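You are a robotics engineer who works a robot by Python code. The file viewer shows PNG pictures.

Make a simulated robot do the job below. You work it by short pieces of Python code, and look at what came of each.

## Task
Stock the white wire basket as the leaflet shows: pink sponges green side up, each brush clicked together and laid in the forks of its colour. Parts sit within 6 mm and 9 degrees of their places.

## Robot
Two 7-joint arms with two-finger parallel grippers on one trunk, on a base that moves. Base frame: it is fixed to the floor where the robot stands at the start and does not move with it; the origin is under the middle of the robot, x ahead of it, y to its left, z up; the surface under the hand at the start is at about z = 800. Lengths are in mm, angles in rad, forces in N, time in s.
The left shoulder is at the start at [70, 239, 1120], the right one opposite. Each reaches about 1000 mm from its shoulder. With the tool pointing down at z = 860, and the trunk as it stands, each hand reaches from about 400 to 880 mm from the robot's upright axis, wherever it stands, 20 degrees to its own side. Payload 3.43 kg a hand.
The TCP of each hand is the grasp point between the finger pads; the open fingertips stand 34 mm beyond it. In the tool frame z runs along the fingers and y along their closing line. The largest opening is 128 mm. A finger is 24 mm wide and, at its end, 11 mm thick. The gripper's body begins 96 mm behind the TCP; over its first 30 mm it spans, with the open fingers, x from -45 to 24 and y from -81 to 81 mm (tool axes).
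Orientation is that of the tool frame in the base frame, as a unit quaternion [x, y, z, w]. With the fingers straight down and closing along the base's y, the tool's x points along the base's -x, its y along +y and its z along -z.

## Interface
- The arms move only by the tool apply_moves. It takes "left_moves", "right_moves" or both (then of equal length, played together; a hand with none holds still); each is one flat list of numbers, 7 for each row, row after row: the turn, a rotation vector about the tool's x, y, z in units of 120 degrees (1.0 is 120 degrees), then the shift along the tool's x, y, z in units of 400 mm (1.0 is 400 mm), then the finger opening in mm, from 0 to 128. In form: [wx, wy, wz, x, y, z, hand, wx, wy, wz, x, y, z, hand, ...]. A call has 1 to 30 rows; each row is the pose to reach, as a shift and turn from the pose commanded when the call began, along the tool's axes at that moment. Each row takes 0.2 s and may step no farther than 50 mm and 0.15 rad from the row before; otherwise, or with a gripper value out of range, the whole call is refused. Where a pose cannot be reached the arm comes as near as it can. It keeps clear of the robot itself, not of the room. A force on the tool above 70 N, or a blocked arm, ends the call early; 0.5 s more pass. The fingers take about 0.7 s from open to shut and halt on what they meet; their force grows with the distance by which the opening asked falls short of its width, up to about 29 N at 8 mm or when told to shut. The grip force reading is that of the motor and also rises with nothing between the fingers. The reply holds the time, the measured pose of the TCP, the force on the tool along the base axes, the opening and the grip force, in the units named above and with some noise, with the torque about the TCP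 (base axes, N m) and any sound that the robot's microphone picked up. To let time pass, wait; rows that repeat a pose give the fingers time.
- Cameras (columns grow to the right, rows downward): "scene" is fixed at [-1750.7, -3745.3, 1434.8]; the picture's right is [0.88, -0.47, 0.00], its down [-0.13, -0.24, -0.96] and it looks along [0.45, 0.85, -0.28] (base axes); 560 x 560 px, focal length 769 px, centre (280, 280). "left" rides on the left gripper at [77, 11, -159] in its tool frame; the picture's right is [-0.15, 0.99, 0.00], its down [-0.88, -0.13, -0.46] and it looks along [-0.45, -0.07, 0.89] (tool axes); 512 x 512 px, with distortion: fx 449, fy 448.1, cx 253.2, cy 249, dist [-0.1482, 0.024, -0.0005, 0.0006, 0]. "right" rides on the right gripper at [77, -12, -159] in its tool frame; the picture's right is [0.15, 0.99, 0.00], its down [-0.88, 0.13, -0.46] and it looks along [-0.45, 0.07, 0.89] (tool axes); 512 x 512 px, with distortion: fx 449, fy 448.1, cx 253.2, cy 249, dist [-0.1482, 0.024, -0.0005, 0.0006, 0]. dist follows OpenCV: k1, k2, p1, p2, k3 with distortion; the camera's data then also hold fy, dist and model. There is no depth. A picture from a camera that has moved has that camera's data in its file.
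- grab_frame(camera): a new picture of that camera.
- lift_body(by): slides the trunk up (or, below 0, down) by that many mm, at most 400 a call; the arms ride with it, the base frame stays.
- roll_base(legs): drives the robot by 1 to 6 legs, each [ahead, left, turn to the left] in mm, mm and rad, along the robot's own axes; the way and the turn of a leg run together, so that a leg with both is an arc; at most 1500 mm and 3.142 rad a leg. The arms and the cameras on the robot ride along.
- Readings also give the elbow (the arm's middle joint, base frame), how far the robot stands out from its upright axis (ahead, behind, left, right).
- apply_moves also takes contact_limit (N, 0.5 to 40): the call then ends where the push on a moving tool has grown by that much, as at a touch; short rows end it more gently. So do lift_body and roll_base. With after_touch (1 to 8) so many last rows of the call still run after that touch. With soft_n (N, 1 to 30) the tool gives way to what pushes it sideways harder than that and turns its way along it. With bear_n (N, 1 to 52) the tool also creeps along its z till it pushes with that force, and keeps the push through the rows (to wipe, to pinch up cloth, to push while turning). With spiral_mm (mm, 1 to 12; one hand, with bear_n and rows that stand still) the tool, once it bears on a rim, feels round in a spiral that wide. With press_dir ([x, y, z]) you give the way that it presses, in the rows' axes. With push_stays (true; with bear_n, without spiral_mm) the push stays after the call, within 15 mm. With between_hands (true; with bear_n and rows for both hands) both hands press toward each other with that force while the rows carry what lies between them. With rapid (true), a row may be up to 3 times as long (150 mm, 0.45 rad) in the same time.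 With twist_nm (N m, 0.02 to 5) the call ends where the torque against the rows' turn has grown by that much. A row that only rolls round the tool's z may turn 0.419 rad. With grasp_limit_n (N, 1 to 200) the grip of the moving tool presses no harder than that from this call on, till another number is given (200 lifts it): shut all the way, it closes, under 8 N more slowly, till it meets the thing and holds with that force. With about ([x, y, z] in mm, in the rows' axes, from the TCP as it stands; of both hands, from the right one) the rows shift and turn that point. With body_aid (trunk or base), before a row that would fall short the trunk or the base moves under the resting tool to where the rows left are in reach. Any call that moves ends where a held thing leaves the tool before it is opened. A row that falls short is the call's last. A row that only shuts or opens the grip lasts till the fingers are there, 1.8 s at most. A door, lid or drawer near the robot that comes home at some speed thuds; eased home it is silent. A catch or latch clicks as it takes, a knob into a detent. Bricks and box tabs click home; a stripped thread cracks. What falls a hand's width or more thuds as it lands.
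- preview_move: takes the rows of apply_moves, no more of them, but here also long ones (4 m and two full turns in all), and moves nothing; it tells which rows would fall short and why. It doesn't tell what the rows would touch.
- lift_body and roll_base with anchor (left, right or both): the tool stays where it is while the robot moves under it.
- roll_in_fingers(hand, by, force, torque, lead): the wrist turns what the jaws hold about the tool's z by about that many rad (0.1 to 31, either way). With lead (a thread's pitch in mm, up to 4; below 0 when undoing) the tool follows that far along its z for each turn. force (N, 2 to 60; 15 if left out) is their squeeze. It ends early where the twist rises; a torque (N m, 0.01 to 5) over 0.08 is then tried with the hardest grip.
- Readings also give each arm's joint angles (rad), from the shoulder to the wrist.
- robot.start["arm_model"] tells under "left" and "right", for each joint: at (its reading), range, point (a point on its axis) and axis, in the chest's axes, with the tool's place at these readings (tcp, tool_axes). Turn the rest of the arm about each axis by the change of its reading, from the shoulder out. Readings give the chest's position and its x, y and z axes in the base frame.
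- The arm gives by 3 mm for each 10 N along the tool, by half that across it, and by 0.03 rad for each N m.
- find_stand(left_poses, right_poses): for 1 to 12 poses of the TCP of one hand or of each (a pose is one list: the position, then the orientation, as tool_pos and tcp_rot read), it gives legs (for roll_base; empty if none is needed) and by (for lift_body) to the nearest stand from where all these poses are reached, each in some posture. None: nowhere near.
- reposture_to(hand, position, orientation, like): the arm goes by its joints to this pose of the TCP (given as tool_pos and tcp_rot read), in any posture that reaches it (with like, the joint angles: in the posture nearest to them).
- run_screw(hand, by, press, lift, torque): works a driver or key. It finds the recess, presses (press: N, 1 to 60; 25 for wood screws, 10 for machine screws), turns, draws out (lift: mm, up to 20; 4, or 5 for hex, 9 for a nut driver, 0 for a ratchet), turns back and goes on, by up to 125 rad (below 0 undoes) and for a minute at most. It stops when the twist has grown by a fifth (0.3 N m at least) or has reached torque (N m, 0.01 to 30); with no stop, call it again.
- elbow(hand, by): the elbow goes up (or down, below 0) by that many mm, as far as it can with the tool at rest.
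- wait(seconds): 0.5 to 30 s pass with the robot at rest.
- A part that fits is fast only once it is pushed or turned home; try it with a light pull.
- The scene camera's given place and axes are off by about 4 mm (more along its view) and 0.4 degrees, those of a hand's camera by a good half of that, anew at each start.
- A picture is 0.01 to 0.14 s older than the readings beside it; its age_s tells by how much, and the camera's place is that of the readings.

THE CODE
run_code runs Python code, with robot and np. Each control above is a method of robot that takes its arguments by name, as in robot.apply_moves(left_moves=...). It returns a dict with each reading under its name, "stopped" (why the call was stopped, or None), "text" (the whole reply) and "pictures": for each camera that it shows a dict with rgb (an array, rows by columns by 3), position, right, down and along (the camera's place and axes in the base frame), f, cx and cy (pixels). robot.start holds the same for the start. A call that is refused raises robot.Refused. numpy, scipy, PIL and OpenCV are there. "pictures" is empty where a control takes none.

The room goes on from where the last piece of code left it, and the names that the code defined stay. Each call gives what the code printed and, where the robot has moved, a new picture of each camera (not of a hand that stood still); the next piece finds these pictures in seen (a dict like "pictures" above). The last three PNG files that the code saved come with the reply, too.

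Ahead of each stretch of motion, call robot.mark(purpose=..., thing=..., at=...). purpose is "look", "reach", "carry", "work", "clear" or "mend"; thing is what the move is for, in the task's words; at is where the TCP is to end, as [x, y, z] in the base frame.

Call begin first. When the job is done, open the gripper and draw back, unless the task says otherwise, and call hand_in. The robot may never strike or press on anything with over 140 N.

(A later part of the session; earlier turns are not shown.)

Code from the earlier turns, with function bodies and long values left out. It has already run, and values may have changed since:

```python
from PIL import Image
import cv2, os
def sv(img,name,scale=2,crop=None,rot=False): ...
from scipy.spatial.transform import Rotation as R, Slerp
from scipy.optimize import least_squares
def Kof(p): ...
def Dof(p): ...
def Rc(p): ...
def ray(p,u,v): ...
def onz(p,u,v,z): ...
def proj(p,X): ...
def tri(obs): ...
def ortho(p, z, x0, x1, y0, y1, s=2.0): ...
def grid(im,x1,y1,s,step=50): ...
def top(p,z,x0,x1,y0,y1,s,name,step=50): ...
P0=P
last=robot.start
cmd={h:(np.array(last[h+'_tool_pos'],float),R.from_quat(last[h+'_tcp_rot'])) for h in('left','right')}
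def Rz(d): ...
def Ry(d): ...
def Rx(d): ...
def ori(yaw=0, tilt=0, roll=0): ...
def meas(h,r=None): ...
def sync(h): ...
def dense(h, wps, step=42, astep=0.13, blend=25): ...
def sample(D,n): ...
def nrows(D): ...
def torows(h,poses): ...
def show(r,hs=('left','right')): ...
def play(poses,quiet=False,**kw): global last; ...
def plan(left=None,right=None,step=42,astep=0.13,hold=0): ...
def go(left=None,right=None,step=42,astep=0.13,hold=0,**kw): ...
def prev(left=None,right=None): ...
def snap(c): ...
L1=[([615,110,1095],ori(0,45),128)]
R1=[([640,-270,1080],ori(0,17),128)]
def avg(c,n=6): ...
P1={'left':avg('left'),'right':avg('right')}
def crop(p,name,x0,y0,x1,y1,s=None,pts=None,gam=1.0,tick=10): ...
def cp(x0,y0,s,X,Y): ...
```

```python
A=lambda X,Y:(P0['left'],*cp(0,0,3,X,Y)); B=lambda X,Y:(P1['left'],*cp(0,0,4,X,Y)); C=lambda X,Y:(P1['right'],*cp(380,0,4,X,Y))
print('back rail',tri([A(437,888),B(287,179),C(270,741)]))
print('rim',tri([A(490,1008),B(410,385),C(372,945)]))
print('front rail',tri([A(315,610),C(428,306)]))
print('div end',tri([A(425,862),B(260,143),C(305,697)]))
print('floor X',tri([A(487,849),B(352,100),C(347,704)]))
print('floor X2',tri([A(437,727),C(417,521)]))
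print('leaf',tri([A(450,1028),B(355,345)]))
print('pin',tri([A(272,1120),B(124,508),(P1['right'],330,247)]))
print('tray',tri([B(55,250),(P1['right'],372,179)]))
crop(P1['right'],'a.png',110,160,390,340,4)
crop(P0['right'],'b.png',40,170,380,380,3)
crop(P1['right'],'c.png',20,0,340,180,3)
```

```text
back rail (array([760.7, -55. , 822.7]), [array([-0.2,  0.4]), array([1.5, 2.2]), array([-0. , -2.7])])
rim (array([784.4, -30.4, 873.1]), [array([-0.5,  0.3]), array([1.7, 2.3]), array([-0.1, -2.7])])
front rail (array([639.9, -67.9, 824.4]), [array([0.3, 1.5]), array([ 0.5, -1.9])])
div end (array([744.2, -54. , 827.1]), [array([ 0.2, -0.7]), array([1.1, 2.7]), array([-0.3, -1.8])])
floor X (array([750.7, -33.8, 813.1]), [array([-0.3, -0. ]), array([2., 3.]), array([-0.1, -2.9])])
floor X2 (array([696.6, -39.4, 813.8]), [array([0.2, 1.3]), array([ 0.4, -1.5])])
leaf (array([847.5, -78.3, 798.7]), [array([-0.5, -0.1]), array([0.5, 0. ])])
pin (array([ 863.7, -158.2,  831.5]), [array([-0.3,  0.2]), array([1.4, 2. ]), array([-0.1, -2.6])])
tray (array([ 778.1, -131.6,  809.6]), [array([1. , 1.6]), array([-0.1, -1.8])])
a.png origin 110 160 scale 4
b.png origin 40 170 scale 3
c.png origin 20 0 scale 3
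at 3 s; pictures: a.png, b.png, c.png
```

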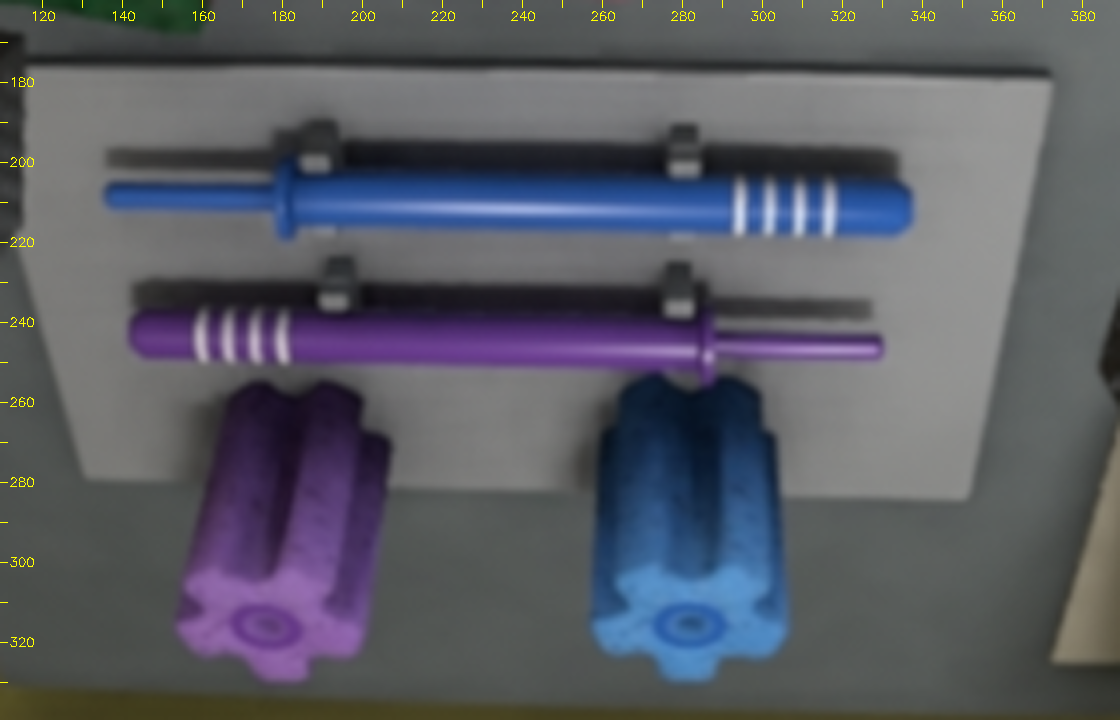

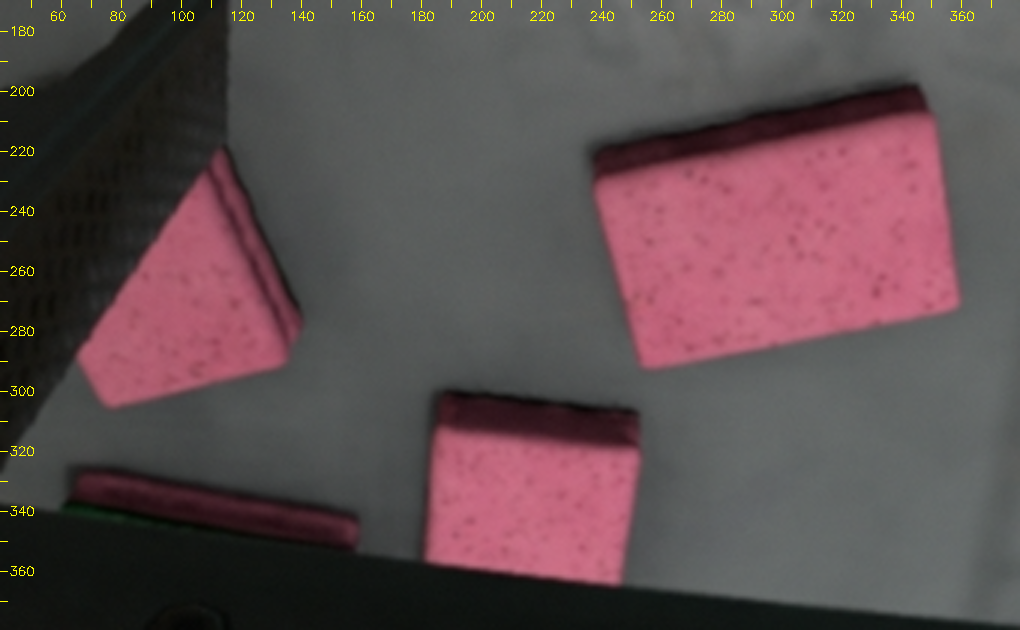

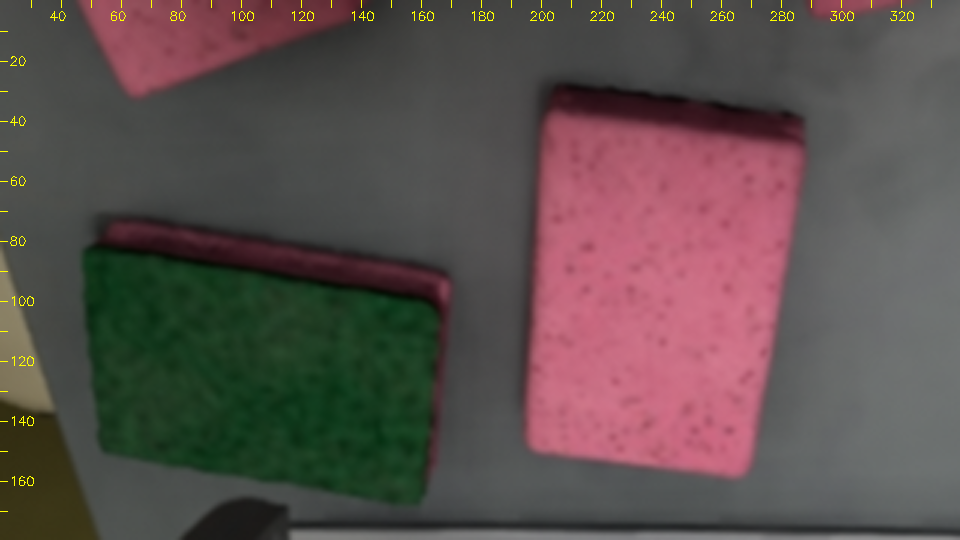

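```python
B_=lambda X,Y:(P0['right'],*cp(40,170,3,X,Y)); C_=lambda X,Y:(P1['right'],*cp(20,0,3,X,Y))
print(tri([B_(435,425),C_(545,110)]),tri([B_(640,447),C_(805,142)]),tri([B_(107,410),C_(132,99)]),sep='\n')
print('bottom',tri([B_(440,391),C_(553,84)]),tri([B_(639,412),C_(804,117)]),tri([B_(359,517),C_(451,274)]),sep='\n')
for z in(828,832):
  for n,pts in dict(A=[B_(593,182),B_(935,110),B_(961,308),B_(643,371)],B=[C_(545,110),C_(805,142),C_(750,478),C_(527,448)],D=[C_(82,247),C_(443,300),C_(423,507),C_(100,450)]).items():
    X=np.array([onz(*q,z) for q in pts]); e=np.roll(X,-1,0)-X
    print(z,n,X.mean(0),np.linalg.norm(e,axis=1),np.degrees(np.arctan2(e[:,1],e[:,0])))
print(onz(*B_(107,410),830),onz(*B_(287,365),830),onz(*B_(208,167),830))
top(P1['right'],830,600,1000,-520,-80,2.4,'a.png')
crop(P0['right'],'b.png',60,200,200,360,7,gam=0.6)
crop(P1['right'],'c.png',40,10,300,180,4,gam=0.6)
```

```text
(array([ 652.6, -324. ,  823.3]), [array([ 0.4, -0. ]), array([-0.4, -0. ])])
(array([ 650.3, -249.3,  824.5]), [array([0.3, 0. ]), array([-0.4, -0.1])])
(array([ 660.8, -443. ,  829.7]), [array([ 0.1, -0. ]), array([-0.1,  0. ])])
bottom
(array([ 651.4, -324.6,  803. ]), [array([0.6, 0. ]), array([-0.7, -0. ])])
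(array([ 650.3, -249.4,  802. ]), [array([0.6, 0.1]), array([-0.7, -0.1])])
(array([ 717.3, -352.9,  802.3]), [array([ 0.2, -0. ]), array([-0.3,  0. ])])
828 A [ 560.4 -215.2  828. ] [111.6  74.3 111.6  74.2] [ 111.5   21.   -68.6 -158.9]
828 B [ 706.6 -285.   828. ] [ 73.9 113.9  74.9 112.4] [  91.5    1.5  -89.7 -179.1]
828 D [ 750.5 -410.4  828. ] [114.9  78.8 114.3  75.6] [ 88.1  -4.  -93.6 176.4]
832 A [ 558.5 -216.   832. ] [110.5  73.6 110.4  73.4] [ 111.5   21.   -68.6 -158.9]
832 B [ 704.7 -284.9  832. ] [ 73.1 112.7  74.2 111.2] [  91.5    1.5  -89.7 -179.1]
832 D [ 748.1 -409.1  832. ] [113.7  78.  113.1  74.8] [ 88.1  -4.  -93.6 176.4]
[ 660.6 -443.   830. ] [ 630.6 -377.3  830. ] [ 558.1 -405.2  830. ]
b.png origin 60 200 scale 7
c.png origin 40 10 scale 4
at 3 s; pictures: a.png, b.png, c.png
```

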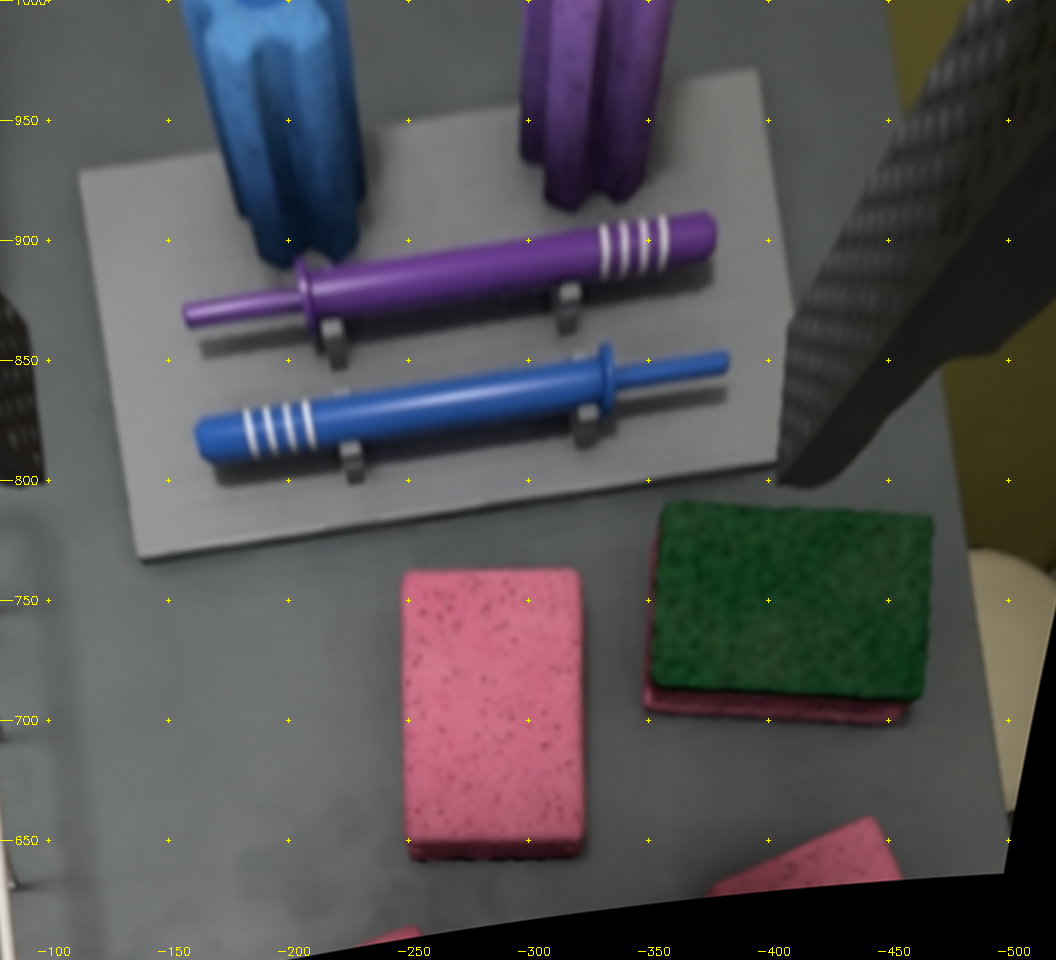

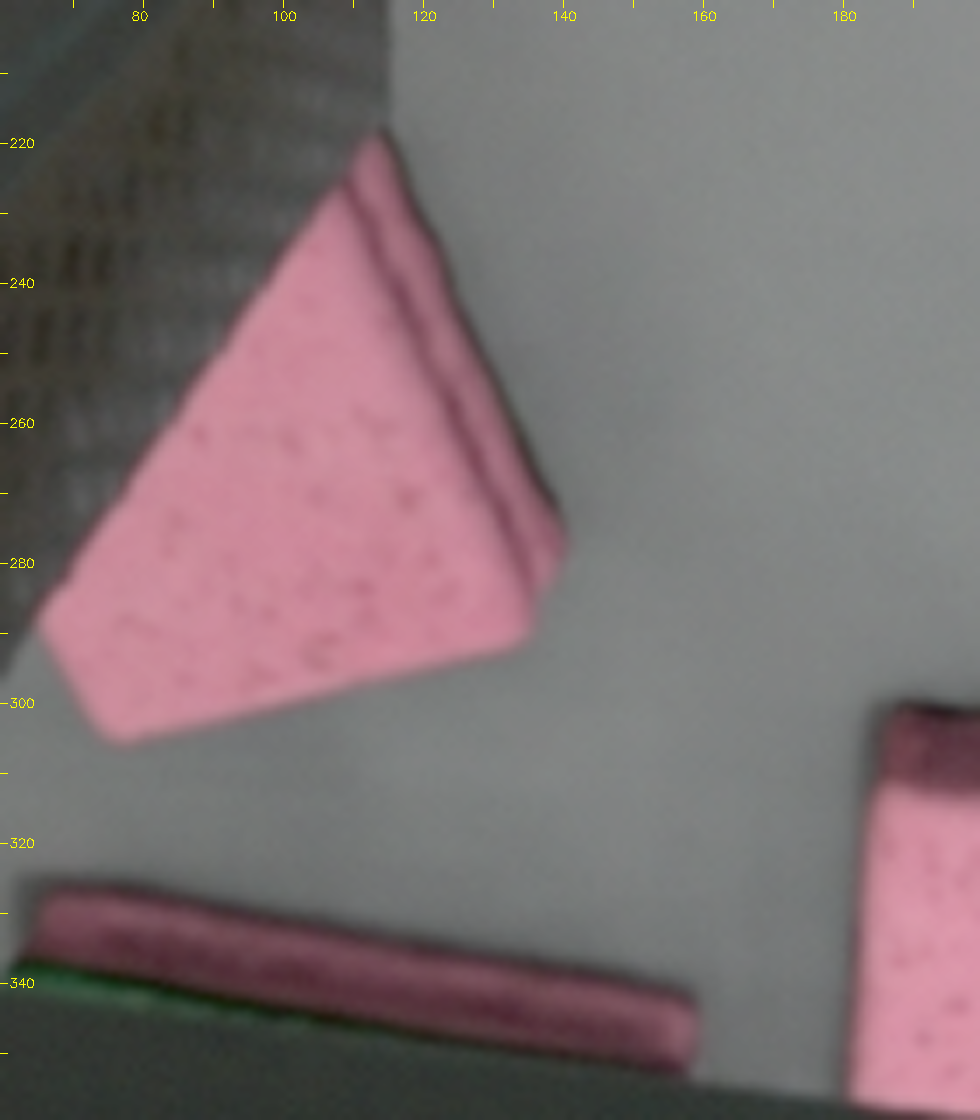

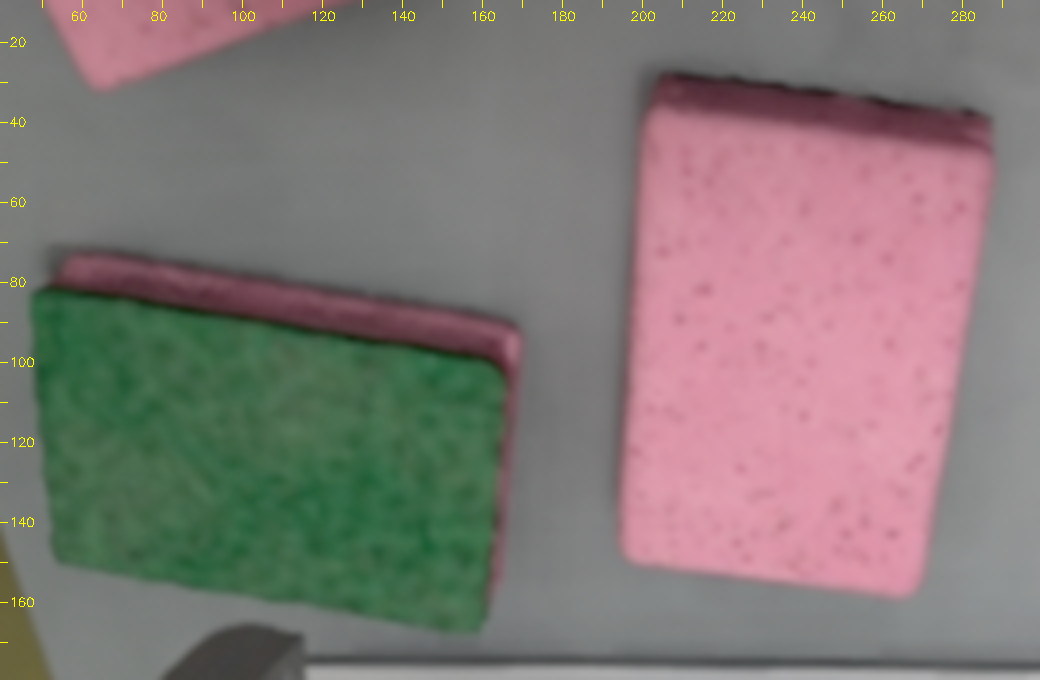

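```python
def ortho2(p,z,c,yaw,u0,u1,v0,v1,s=2.):
    us=u1-np.arange(int((u1-u0)*s))/s; vs=v1-np.arange(int((v1-v0)*s))/s
    U,V=np.meshgrid(us,vs,indexing='ij'); a=np.radians(yaw)
    pts=np.stack([c[0]+U*np.cos(a)-V*np.sin(a),c[1]+U*np.sin(a)+V*np.cos(a),np.full_like(U,z)],-1)
    return warp(p,pts)
def fproj(p,pts):
    c=(pts-p['position'])@Rc(p).T; xn=c[...,0]/c[...,2]; yn=c[...,1]/c[...,2]; r2=xn**2+yn**2; D=Dof(p)
    k=1+D[0]*r2+D[1]*r2**2
    xd=xn*k+2*D[2]*xn*yn+D[3]*(r2+2*xn**2); yd=yn*k+D[2]*(r2+2*yn**2)+2*D[3]*xn*yn
    K=Kof(p); u=K[0,0]*xd+K[0,2]; v=K[1,1]*yd+K[1,2]; u=np.where((c[...,2]<1)|(r2>1.5),-100,u)
    return np.stack([u,v],-1)
def warp(p,pts):
    uv=fproj(p,pts).astype('f4'); return cv2.remap(p['rgb'],uv[...,0],uv[...,1],cv2.INTER_CUBIC)
def top2(p,z,c,yaw,u0,u1,v0,v1,s,name,step=50):
    Image.fromarray(grid(ortho2(p,z,c,yaw,u0,u1,v0,v1,s),u1,v1,s,step)).save(name)
top2(P0['left'],813,(617,115),6.1,-170,200,-270,270,2.2,'a.png')
top2(P0['left'],826,(617,115),6.1,-170,200,-270,270,2.2,'b.png')
top2(P0['left'],873,(617,115),6.1,-170,200,-270,270,2.2,'c.png')
AM=robot.start['arm_model']
def chest(r=None):
    r=r or last; return np.array(r['chest position']),np.array(r['chest axes'])
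def fk(h,q,r=None):
    m=AM[h]; Rm=np.eye(3); t=np.zeros(3); pts=[]
    for i in range(7):
        a=np.array(m['axis'][i]);a=a/np.linalg.norm(a);p=np.array(m['point'][i]); pts.append(Rm@p+t)
        Ri=R.from_rotvec(a*(q[i]-m['at'][i])).as_matrix()
        t=Rm@(p-Ri@p)+t; Rm=Rm@Ri
    c,Ax=chest(r); W=Ax.T
    return c+W@(Rm@np.array(m['tcp'])+t),R.from_matrix(W@Rm@np.array(m['tool_axes']).T),c+np.array(pts)@W.T
for h in('left','right'):
    p,r_,pts=fk(h,last[h+'_joint angles']); print(p,meas(h)[0],np.degrees((r_*meas(h)[1].inv()).magnitude()),pts[3],last[h+'_elbow'])
def ik(h,p,rot,q0,w=0.3):
    lo,hi=np.array(AM[h]['range']).T; q0=np.clip(np.array(q0,float),lo+.031,hi-.031)
    def f(q):
        a,b,_=fk(h,q); return np.r_[a-p,300*(b*rot.inv()).as_rotvec(),w*(q-q0)]
    s=least_squares(f,q0,bounds=(lo+.03,hi-.03)); return s.x,np.linalg.norm(s.fun[:6])
def track(h,wps,q0=None,start=None,verbose=True):
    q=np.array(q0 if q0 is not None else last[h+'_joint angles']); p,r=start or fk(h,q)[:2]
    for w in wps:
        d=(r.inv()*w[1]).as_rotvec(); n=int(max(np.linalg.norm(np.array(w[0])-p)/80,np.linalg.norm(d)/.3))+1; em=0
        for i in range(1,n+1):
            q,e=ik(h,p+(np.array(w[0])-p)*i/n,r*R.from_rotvec(d*i/n),q); em=max(em,e)
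        p,r=np.array(w[0],float),w[1]
        if verbose: print(h,p,'err %.1f max %.1f'%(e,em),np.round(q,2).tolist(),'elbow',fk(h,q)[2][3])
    return q
```

```text
[ 608.5  111.  1097.6] [ 613.1  112.  1096.3] 0.1725150510937773 [ 426.2  448.  1231.7] [427.1, 449.7, 1234.5]
[ 635.4 -270.2 1084. ] [ 640.6 -269.1 1080.6] 0.26183148179677374 [ 375.  -529.  1204.2] [374.8, -529.0, 1203.5]
at 3 s; pictures: a.png, b.png, c.png
```

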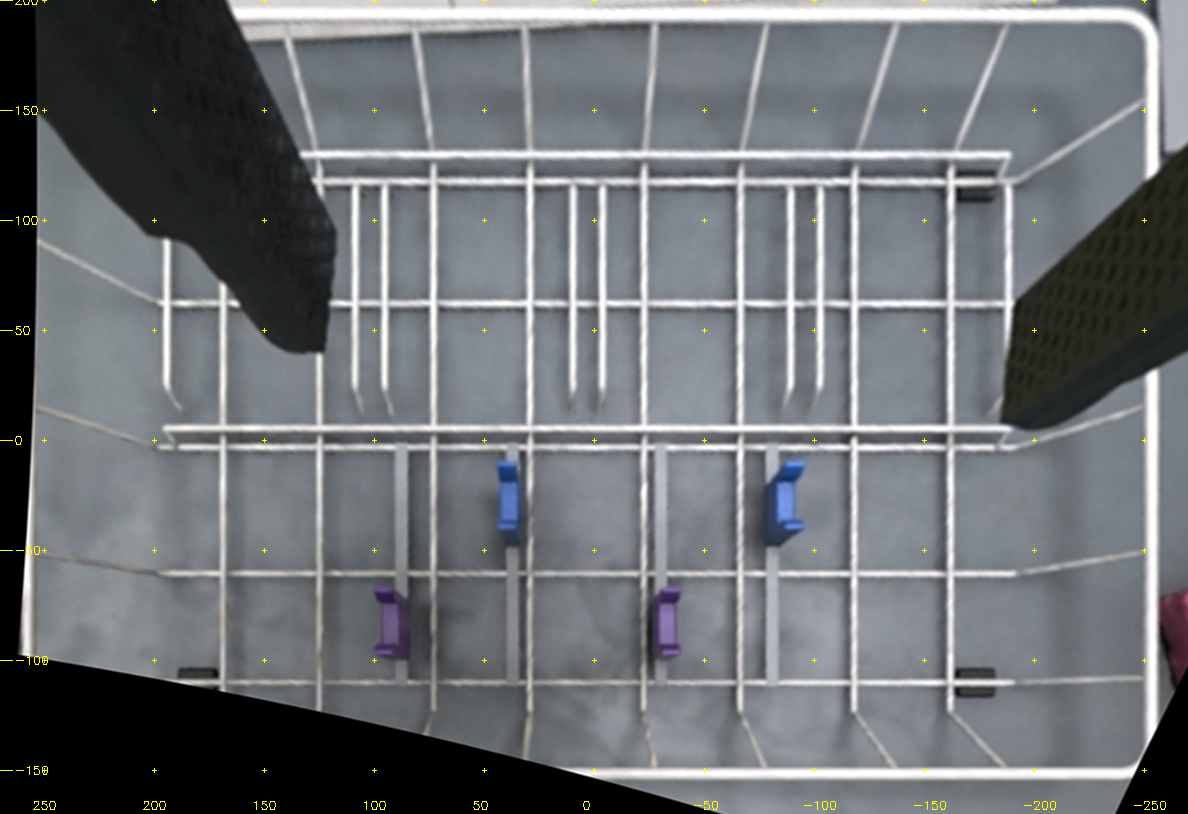

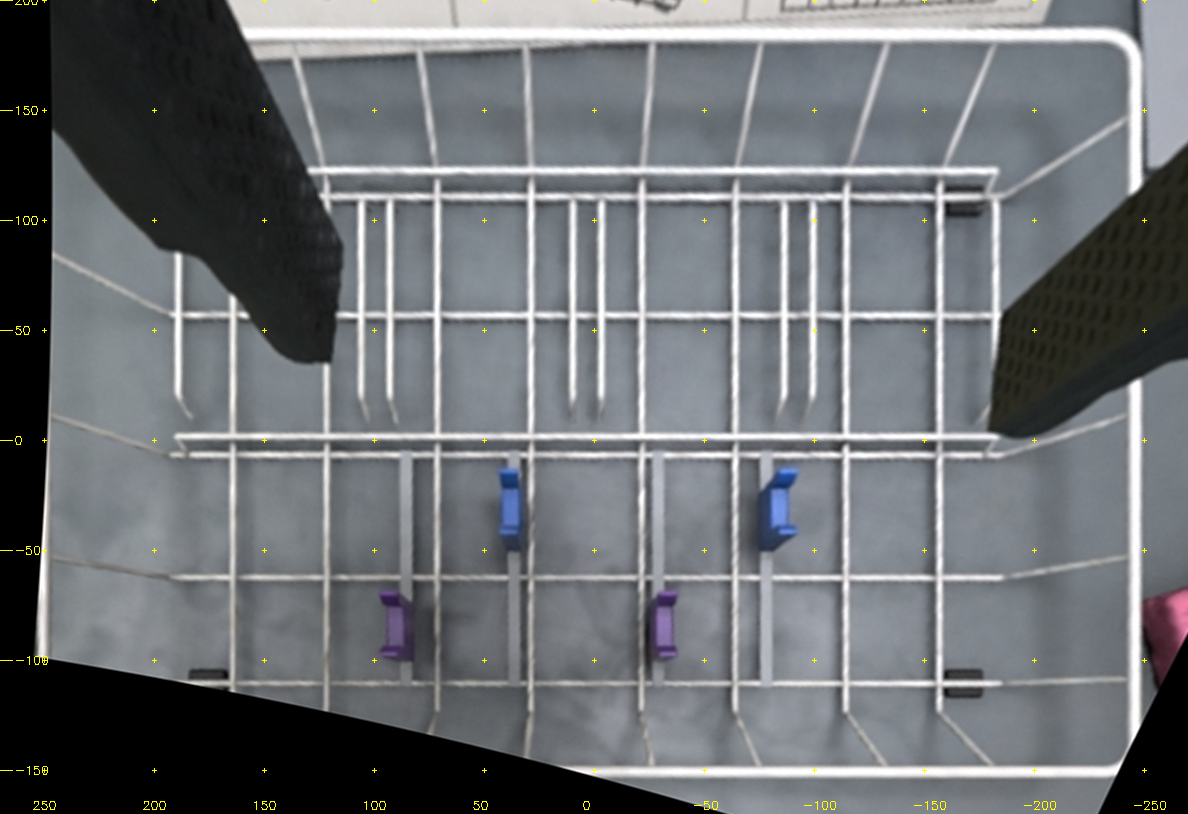

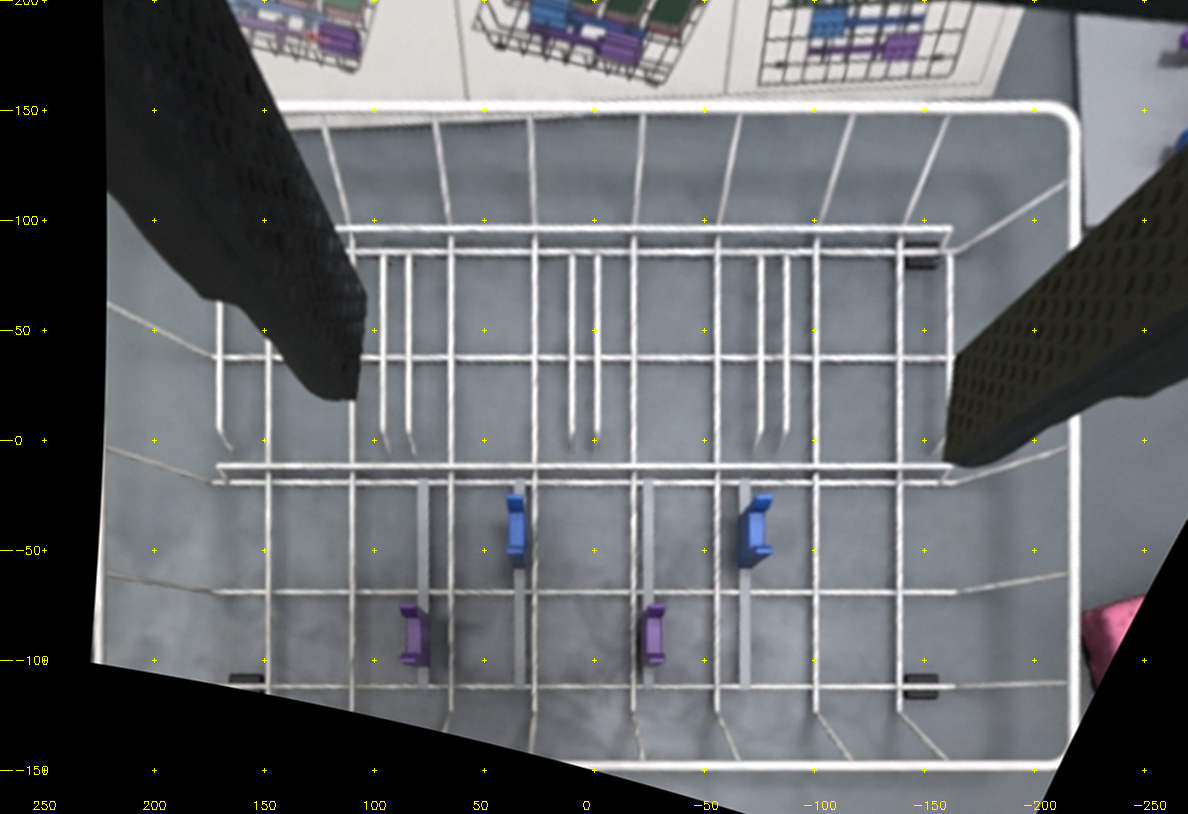

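```python
BC=np.array([617,115.]);BY=6.1
def bk(u,v,z):
    a=np.radians(BY); return np.array([BC[0]+u*np.cos(a)-v*np.sin(a),BC[1]+u*np.sin(a)+v*np.cos(a),z])
def unbk(p):
    a=np.radians(BY); d=np.array(p)[:2]-BC; return np.array([d[0]*np.cos(a)+d[1]*np.sin(a),-d[0]*np.sin(a)+d[1]*np.cos(a),p[2]])
CV=[147.6,51.5,-44.8,-140.9]; CU=63
H=np.array([600,-60,1030.])
for psi in(0,-90,-180):
    print('psi',psi)
    track('right',[([560,-215,950],ori(-68.5),0),([560,-215,846],ori(-68.5),0),([560,-215,950],ori(-68.5),0),(H,Rx(90)*ori(psi),0)])
print('left')
for psi in(0,90,180):
    track('left',[(H+[0,100,0],Rx(-90)*ori(psi),0),(H+[0,30,0],Rx(-90)*ori(psi),0),(bk(CU,CV[0],950),ori(BY),0),(bk(CU,CV[0],865),ori(BY),0)])
```

```text
psi 0
right [ 560. -215.  950.] err 0.0 max 0.0 [1.68, 0.76, -1.52, 1.93, -1.46, 1.66, -0.77] elbow [ 400.4 -511.4 1153.2]
right [ 560. -215.  846.] err 0.0 max 0.0 [1.52, 0.76, -1.6, 1.94, -1.63, 1.52, -0.77] elbow [ 400.8 -512.9 1099.5]
right [ 560. -215.  950.] err 0.0 max 0.0 [1.68, 0.76, -1.52, 1.93, -1.46, 1.66, -0.77] elbow [ 400.4 -511.4 1153.1]
right [ 600.  -60. 1030.] err 0.0 max 0.0 [0.87, 0.68, -0.73, 1.77, -0.85, 0.89, -2.61] elbow [ 350.9 -492.   912. ]
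psi -90
right [ 560. -215.  950.] err 0.0 max 0.0 [1.68, 0.76, -1.52, 1.93, -1.46, 1.66, -0.77] elbow [ 400.4 -511.4 1153.2]
right [ 560. -215.  846.] err 0.0 max 0.0 [1.52, 0.76, -1.6, 1.94, -1.63, 1.52, -0.77] elbow [ 400.8 -512.9 1099.5]
right [ 560. -215.  950.] err 0.0 max 0.0 [1.68, 0.76, -1.52, 1.93, -1.46, 1.66, -0.77] elbow [ 400.4 -511.4 1153.1]
right [ 600.  -60. 1030.] err 0.0 max 0.0 [0.98, 0.75, -0.93, 1.77, -0.66, 0.79, -1.18] elbow [ 354.7 -514.8  950.3]
psi -180
right [ 560. -215.  950.] err 0.0 max 0.0 [1.68, 0.76, -1.52, 1.93, -1.46, 1.66, -0.77] elbow [ 400.4 -511.4 1153.2]
right [ 560. -215.  846.] err 0.0 max 0.0 [1.52, 0.76, -1.6, 1.94, -1.63, 1.52, -0.77] elbow [ 400.8 -512.9 1099.5]
right [ 560. -215.  950.] err 0.0 max 0.0 [1.68, 0.76, -1.52, 1.93, -1.46, 1.66, -0.77] elbow [ 400.4 -511.4 1153.1]
right [ 600.  -60. 1030.] err 0.0 max 0.0 [1.21, 0.84, -1.28, 1.77, -0.3, 0.68, 0.1] elbow [ 363.2 -537.2 1016.9]
left
left [ 600.   40. 1030.] err 0.0 max 0.0 [0.89, 0.66, -0.77, 1.77, -0.86, 0.85, -2.6] elbow [359.  482.8 913.9]
left [ 600.  -30. 1030.] err 0.0 max 0.0 [0.95, 0.55, -0.86, 1.77, -0.96, 0.74, -2.53] elbow [388.3 442.5 913.4]
left [664.  268.5 950. ] err 0.0 max 0.0 [1.6, 0.71, -1.43, 1.53, -1.55, 1.73, -2.2] elbow [ 416.   491.8 1131.7]
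left [664.  268.5 865. ] err 0.0 max 0.0 [1.48, 0.71, -1.47, 1.55, -1.64, 1.61, -2.2] elbow [ 413.   494.8 1089.8]
left [ 600.   40. 1030.] err 0.0 max 0.0 [0.98, 0.72, -0.93, 1.77, -0.71, 0.77, -1.14] elbow [362.7 501.3 944.9]
left [ 600.  -30. 1030.] err 0.0 max 0.0 [1.04, 0.61, -1.02, 1.77, -0.8, 0.65, -1.08] elbow [394.7 461.  945.6]
left [664.  268.5 950. ] err 0.0 max 0.0 [1.57, 0.7, -1.38, 1.53, -1.58, 1.76, -2.2] elbow [ 417.1  490.6 1122.6]
left [664.  268.5 865. ] err 0.0 max 0.0 [1.45, 0.71, -1.42, 1.55, -1.66, 1.64, -2.21] elbow [ 412.9  494.  1080.6]
left [ 600.   40. 1030.] err 147.4 max 147.4 [1.92, 0.74, -2.04, 1.76, -2.83, -0.63, -2.97] elbow [ 391.2  505.  1216.2]
left [ 600.  -30. 1030.] err 141.8 max 141.8 [1.9, 0.61, -1.99, 1.76, -2.83, -0.49, -2.97] elbow [ 422.5  459.4 1221.1]
left [664.  268.5 950. ] err 0.0 max 492.6 [2.22, -0.36, 2.54, 1.53, -2.32, -1.03, -0.54] elbow [ 411.   105.7 1340.2]
left [664.  268.5 865. ] err 0.0 max 0.0 [2.08, -0.36, 2.54, 1.55, -2.2, -0.91, -0.62] elbow [ 437.9  103.9 1291. ]
at 3 s; pictures: none, as the robot has not moved
```

```python
def tp(h,pts,r=None):
    p,q=meas(h,r); return p+q.apply(np.array(pts,float))
tips=[[x,y,z] for x in(-12,12) for y in(-64,64) for z in(34,14,-6)]
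crop(P1['right'],'a.png',60,140,460,300,3,pts=tp('right',tips),gam=0.5)
crop(P1['left'],'b.png',60,140,460,300,3,pts=tp('left',tips),gam=0.5)
HL=Rx(-90)*ori(25); HR=Rx(90)*ori(-115); H=np.array([600,-50,1070.])
q=track('right',[([560,-215,950],ori(21.5),0),([560,-215,842],ori(21.5),0),([560,-215,950],ori(21.5),0),(H,HR,0)])
q=track('left',[(H+[0,140,0],HL,0),(H+[0,60,0],HL,0),(bk(CU,CV[0],950),ori(BY),0),(bk(CU,CV[0],865),ori(BY),0)])
```

```text
a.png origin 60 140 scale 3
b.png origin 60 140 scale 3
right [ 560. -215.  950.] err 0.0 max 0.0 [1.65, 0.76, -1.49, 1.93, -1.47, 1.68, -2.34] elbow [ 401.3 -511.1 1146.6]
right [ 560. -215.  842.] err 0.0 max 0.0 [1.49, 0.76, -1.57, 1.94, -1.64, 1.54, -2.34] elbow [ 400.3 -512.8 1090.8]
right [ 560. -215.  950.] err 0.0 max 0.0 [1.65, 0.76, -1.49, 1.93, -1.47, 1.68, -2.34] elbow [ 401.3 -511.1 1146.7]
right [ 600.  -50. 1070.] err 0.0 max 0.0 [1.36, 0.84, -1.39, 1.79, -0.21, 0.64, -1.05] elbow [ 373.9 -537.1 1056.5]
left [ 600.   90. 1070.] err 0.0 max 0.0 [0.97, 0.77, -0.78, 1.77, -0.72, 0.89, -2.19] elbow [349.3 519.7 951.7]
left [ 600.   10. 1070.] err 0.0 max 0.0 [1.03, 0.65, -0.88, 1.8, -0.84, 0.75, -2.1] elbow [385.1 478.4 951.1]
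left [664.  268.5 950. ] err 0.0 max 0.0 [1.6, 0.71, -1.44, 1.53, -1.55, 1.73, -2.2] elbow [ 415.9  491.9 1132.3]
left [664.  268.5 865. ] err 0.0 max 0.0 [1.49, 0.71, -1.48, 1.55, -1.64, 1.61, -2.2] elbow [ 413.1  494.9 1090.5]
at 3 s; pictures: a.png, b.png
```

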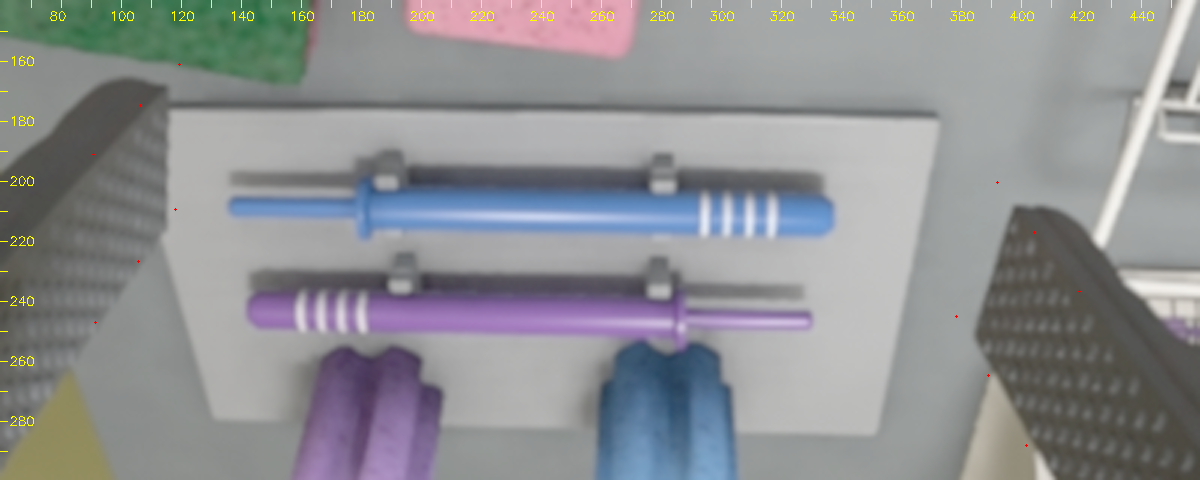

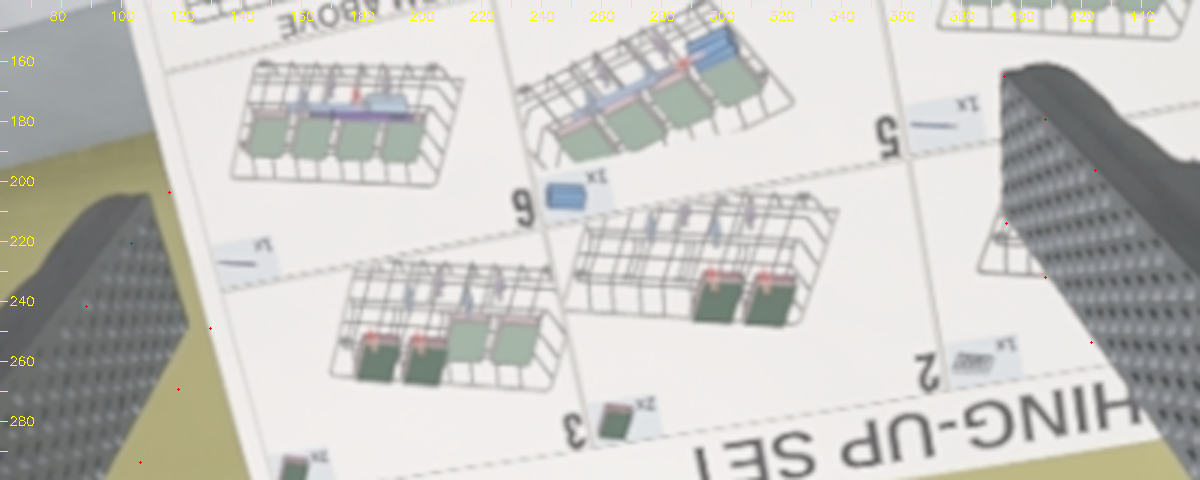

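```python
for k in('left','right'): P0[k]['cam']=k; P1[k]['cam']=k
CAL={'left':np.zeros(6),'right':np.zeros(6)}
def cor(p,c=None):
    c=CAL[p['cam']] if c is None else c
    M=Rc(p); q=dict(p); q['position']=np.array(p['position'])+M.T@c[:3]
    M2=R.from_rotvec(np.radians(c[3:])).as_matrix()@M; q['right'],q['down'],q['along']=M2; return q
_snap=snap
def snap(c):
    r=robot.grab_frame(camera=c); p=r['pictures'][c]; p['cam']=c
    if c+'_tool_pos' in r: p['tool']=meas(c,r)
    return p
a_=lambda X,Y:(P1['right'],*cp(110,160,4,X,Y))
TR=[[A(437,888),B(287,179),C(270,741)],[A(490,1008),B(410,385),C(372,945)],[A(315,610),C(428,306)],[A(487,849),B(352,100),C(347,704)],[A(437,727),C(417,521)],
[A(450,1028),B(355,345)],[A(272,1120),B(124,508),a_(880,347)],[B(55,250),a_(1052,80)],
[B_(435,425),C_(545,110)],[B_(640,447),C_(805,142)],[B_(107,410),C_(132,99)],[B_(359,517),C_(451,274)]]
# nominal camera in tool frame
def camtool(h):
    p,q=meas(h,robot.start); c=P0[h]; d=dict(c); d['position']=np.array([77,11.5 if h=='left' else -11.5,-159.])
    d['right'],d['down'],d['along']=q.inv().apply(Rc(c)); return d,q.inv().apply(c['position']-p)
for h in CAL: print(camtool(h)[1],np.round(Rc(camtool(h)[0]),4).tolist())
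CT={h:camtool(h)[0] for h in CAL}
for h in CAL: CT[h]['position']=camtool(h)[1]
FT={'right':[((12,-1),(115,168.5)),((-12,-1),(114.5,217)),((12,1),(397.5,208)),((-12,1),(385,252))],
    'left':[((12,-1),(109,204)),((-12,-1),(122,248.5)),((12,1),(393.5,163.5)),((-12,1),(393.5,211))]}
def BA(TR,verbose=True):
    X0=np.array([tri(t)[0] for t in TR])
    def f(x):
        c={'left':x[:6],'right':x[6:12]}; gy,gz,gx=x[12:15]; X=x[15:].reshape(-1,3); res=[]; cache={}
        for t,Xi in zip(TR,X):
            for p,u,v in t:
                if id(p) not in cache: cache[id(p)]=cor(p,c[p['cam']])
                res+=list((fproj(cache[id(p)],Xi)-[u,v])/0.7)
        for h in c:
            q=cor(CT[h],c[h])
            for (a,s),uv in FT[h]: res+=list((fproj(q,np.array([a*gx/12,s*gy,gz]))-uv)/0.7)
            res+=list(c[h][:3]/2.2)+list(c[h][3:]/0.25)
        res+=[(gy-65)/1.5,(gz-34)/1.5,(gx-12)/1]
        return np.array(res)
    s=least_squares(f,np.r_[np.zeros(12),65,34,12,X0.ravel()])
    CAL['left']=s.x[:6];CAL['right']=s.x[6:12]
    if verbose: print(np.round(s.x[:6],2).tolist(),np.round(s.x[6:12],2).tolist(),s.x[12:15],'rms',np.sqrt(np.mean(s.fun**2))); print(s.x[15:].reshape(-1,3))
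    return s
s=BA(TR)
print(snap('left').keys())
```

```text
[  76.5   11.8 -158.8] [[-0.1468, 0.9892, 0.0013], [-0.8796, -0.13, -0.4577], [-0.4525, -0.0683, 0.8891]]
[  75.6  -12.6 -160.8] [[0.1468, 0.9892, 0.0002], [-0.8807, 0.1308, -0.4553], [-0.4504, 0.0667, 0.8903]]
[-0.02, -0.28, 2.06, 0.02, -0.11, -0.21] [0.04, -2.58, 2.11, -0.2, -0.06, 0.0] [65.1 33.9 11.7] rms 0.4152799043606796
[[ 761.1  -54.2  819.9]
 [ 784.7  -29.7  870.6]
 [ 639.7  -67.4  820.4]
 [ 751.1  -33.   810.3]
 [ 696.4  -38.8  809.8]
 [ 843.7  -74.5  802.5]
 [ 864.5 -157.9  827.7]
 [ 778.4 -130.3  807. ]
 [ 651.9 -324.1  816.4]
 [ 649.5 -248.9  817.6]
 [ 660.2 -444.   822.9]
 [ 717.  -353.2  794.9]]
dict_keys(['position', 'right', 'down', 'along', 'f', 'cx', 'cy', 'fy', 'dist', 'model', 'age_s', 'rgb', 'cam'])
at 3 s; pictures: none, as the robot has not moved
```

```python
np.set_printoptions(precision=2)
for c in('left','right'):
    ps=[snap(c) for _ in range(5)]
    for p in ps: print(c,p['position'],np.round(p['along'],4).tolist(),np.round(p['right'],4).tolist())
    t,q=meas(c); print(q.inv().apply(ps[0]['position']-t),np.round(q.inv().apply(Rc(ps[0])),4).tolist())
print(robot.grab_frame(camera='left').keys())
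np.set_printoptions(precision=1)
```

```text
left [ 446.9  122.  1153.6] [0.9487, -0.0672, -0.3087] [0.102, 0.99, 0.0979]
left [ 446.9  122.  1153.6] [0.9487, -0.0672, -0.3087] [0.102, 0.99, 0.0979]
left [ 446.9  122.  1153.6] [0.9487, -0.0672, -0.3087] [0.102, 0.99, 0.0979]
left [ 446.9  122.  1153.6] [0.9487, -0.0672, -0.3087] [0.102, 0.99, 0.0979]
left [ 446.9  122.  1153.6] [0.9487, -0.0672, -0.3087] [0.102, 0.99, 0.0979]
[  76.89    9.8  -158.11] [[-0.1446, 0.9895, 0.0001], [-0.8803, -0.1286, -0.4567], [-0.4519, -0.0661, 0.8896]]
right [ 520.4 -281.  1214. ] [0.6903, 0.0674, -0.7203] [-0.1395, 0.9894, -0.0411]
right [ 520.4 -281.  1214. ] [0.6903, 0.0674, -0.7203] [-0.1395, 0.9894, -0.0411]
right [ 520.4 -281.  1214. ] [0.6903, 0.0674, -0.7203] [-0.1395, 0.9894, -0.0411]
right [ 520.4 -281.  1214. ] [0.6903, 0.0674, -0.7203] [-0.1395, 0.9894, -0.0411]
right [ 520.4 -281.  1214. ] [0.6903, 0.0674, -0.7203] [-0.1395, 0.9894, -0.0411]
[  76.15  -12.   -162.61] [[0.1496, 0.9887, 0.0001], [-0.88, 0.1332, -0.4559], [-0.4507, 0.0681, 0.8901]]
dict_keys(['stopped', 'text', 'taken', 'pictures'])
at 3 s; pictures: none, as the robot has not moved
```

```python
LF=[tri([A(450,1028),B(355,345)])[0]]
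# leaflet plane from basket drawing corners in P1 (rim centre lines)
def und(p,uv): return cv2.undistortPointsIter(np.array(uv,float).reshape(-1,1,2),Kof(p),Dof(p),None,None,(3,50,1e-9))[:,0]
def fromrot(X,Y,x1=230,y1=165,s=9): return (x1-X/s-.5,y1-Y/s-.5)
src=und(P1['left'],[fromrot(218,333),fromrot(955,150),fromrot(1083,678),fromrot(343,895)])
dst=np.array([[221.5,149.5],[-221.5,149.5],[-221.5,-149.5],[221.5,-149.5]])
Hm,_=cv2.findHomography(dst,src)
def leafimg(p,Hm,s=2.4):
    vs=250-np.arange(int(500*s))/s; us=180-np.arange(int(360*s))/s; U,V=np.meshgrid(us,vs,indexing='ij')
    n=np.stack([V,U,np.ones_like(U)],-1)@Hm.T; n=n/n[...,2:]
    return warp(p,p['position']+(n*100)@Rc(p))
Image.fromarray(grid(leafimg(P1['left'],Hm),180,250,2.4)).save('a.png')
f0=lambda X,Y: fromrot(X,Y,280,385)
src0=und(P0['left'],[f0(345,513),f0(1012,352),f0(1002,220),f0(330,378),f0(317,288)])
Hm0,_=cv2.findHomography(np.array([[221.5,-149.5],[-221.5,-149.5],[-221.5,-61],[221.5,-61],[221.5,-4]]),src0)
Image.fromarray(grid(leafimg(P0['left'],Hm0),180,250,2.4)).save('b.png')
```

```text
at 3 s; pictures: a.png, b.png
```

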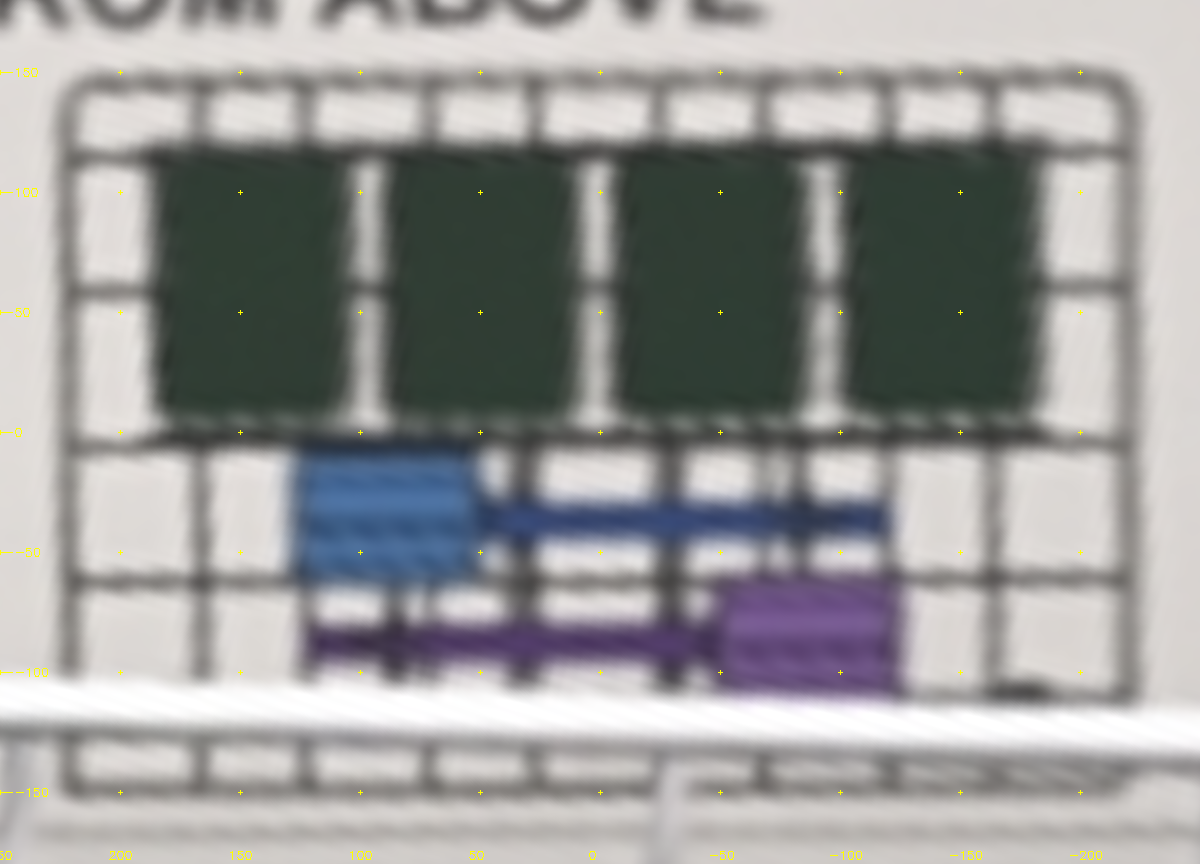

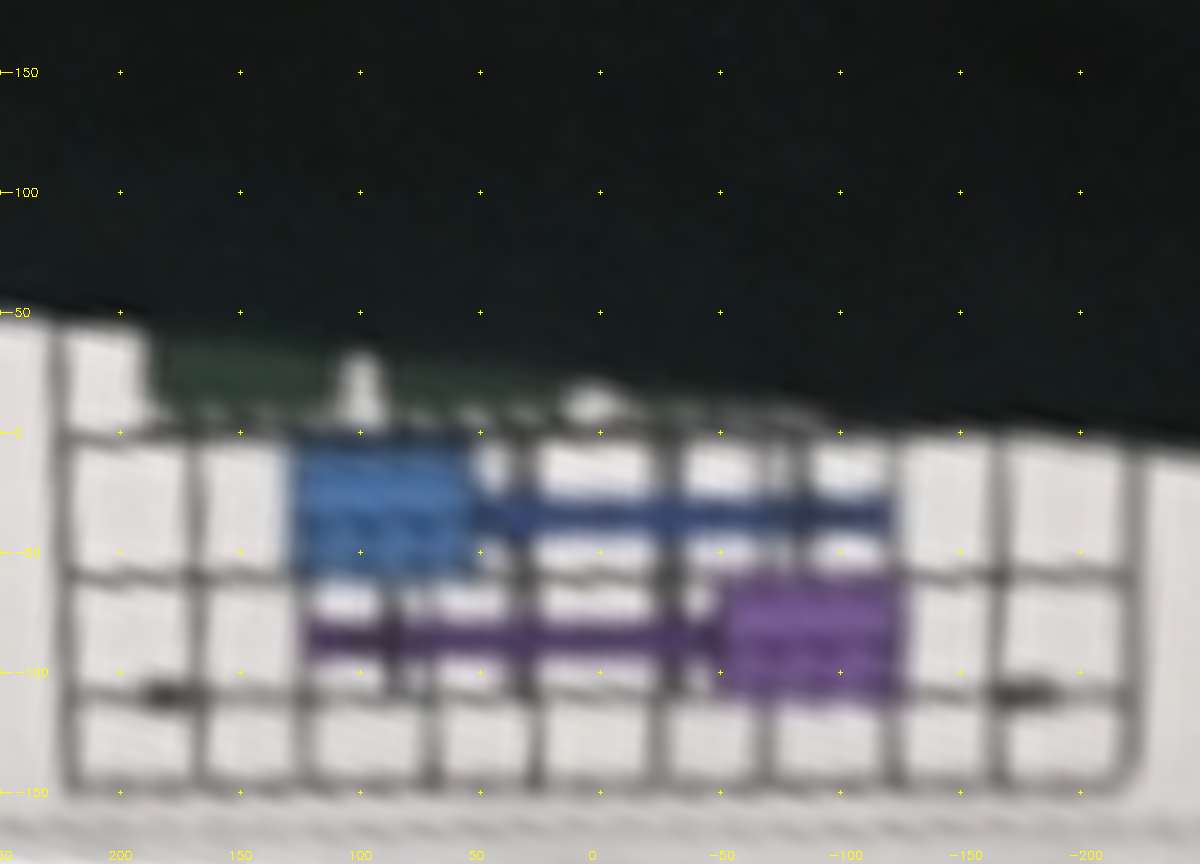

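```python
VIEWS={}
def look(c,name,n=4):
    p=avg(c,n); p['tool']=meas(c); p['cmd']=cmd[c]; VIEWS[name]=p
    t,q=meas(c); print(name,'cam in tool',q.inv().apply(p['position']-t),'in cmd',cmd[c][1].inv().apply(p['position']-cmd[c][0])); return p
SA=np.array([560,-215.])
robot.mark(purpose='reach',thing='pink sponge 1',at=[560,-215,842])
r=go(left=[(H+[0,150,0],HL,104)],right=[([*SA,915],ori(21.3),128)])
p=look('right','A_hover'); look('left','L_wait')
top2(cor(p),828,SA,21.3,-80,160,-130,130,4,'a.png',20)
crop(p,'b.png',0,0,512,400,2)
```

```text
t 8.0 stopped: None
  left pos [ 599.2  100.5 1070.9] err [-0.8  0.5  0.9] rerr [-0.3  0.1 -0.1] F [-0.6  0.3  0. ] T [0.0, 0.02, 0.04] gap 103.5 gf 0.1 q [0.986, 0.817, -0.831, 1.784, -0.644, 0.866, -2.248]
  right pos [ 560.6 -215.1  917.4] err [ 0.6 -0.1  2.4] rerr [-0.1 -0.2  0.1] F [ 0.2 -0.1  0.6] T [0.0, -0.03, -0.03] gap 128.3 gf 0.1 q [1.593, 0.771, -1.504, 1.96, -1.532, 1.639, -2.323]
   left joints allow a turn about the tool's z of: [1.047, -6.283] | right joints allow a turn about the tool's z of: [5.236, -0.524]
A_hover cam in tool [  75.9  -11.7 -160.8] in cmd [  75.9  -11.7 -163. ]
L_wait cam in tool [  77.1   12.5 -159.2] in cmd [  77.6   12.4 -159.9]
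b.png origin 0 0 scale 2
at 8 s; pictures: scene, right, left, a.png, b.png
```

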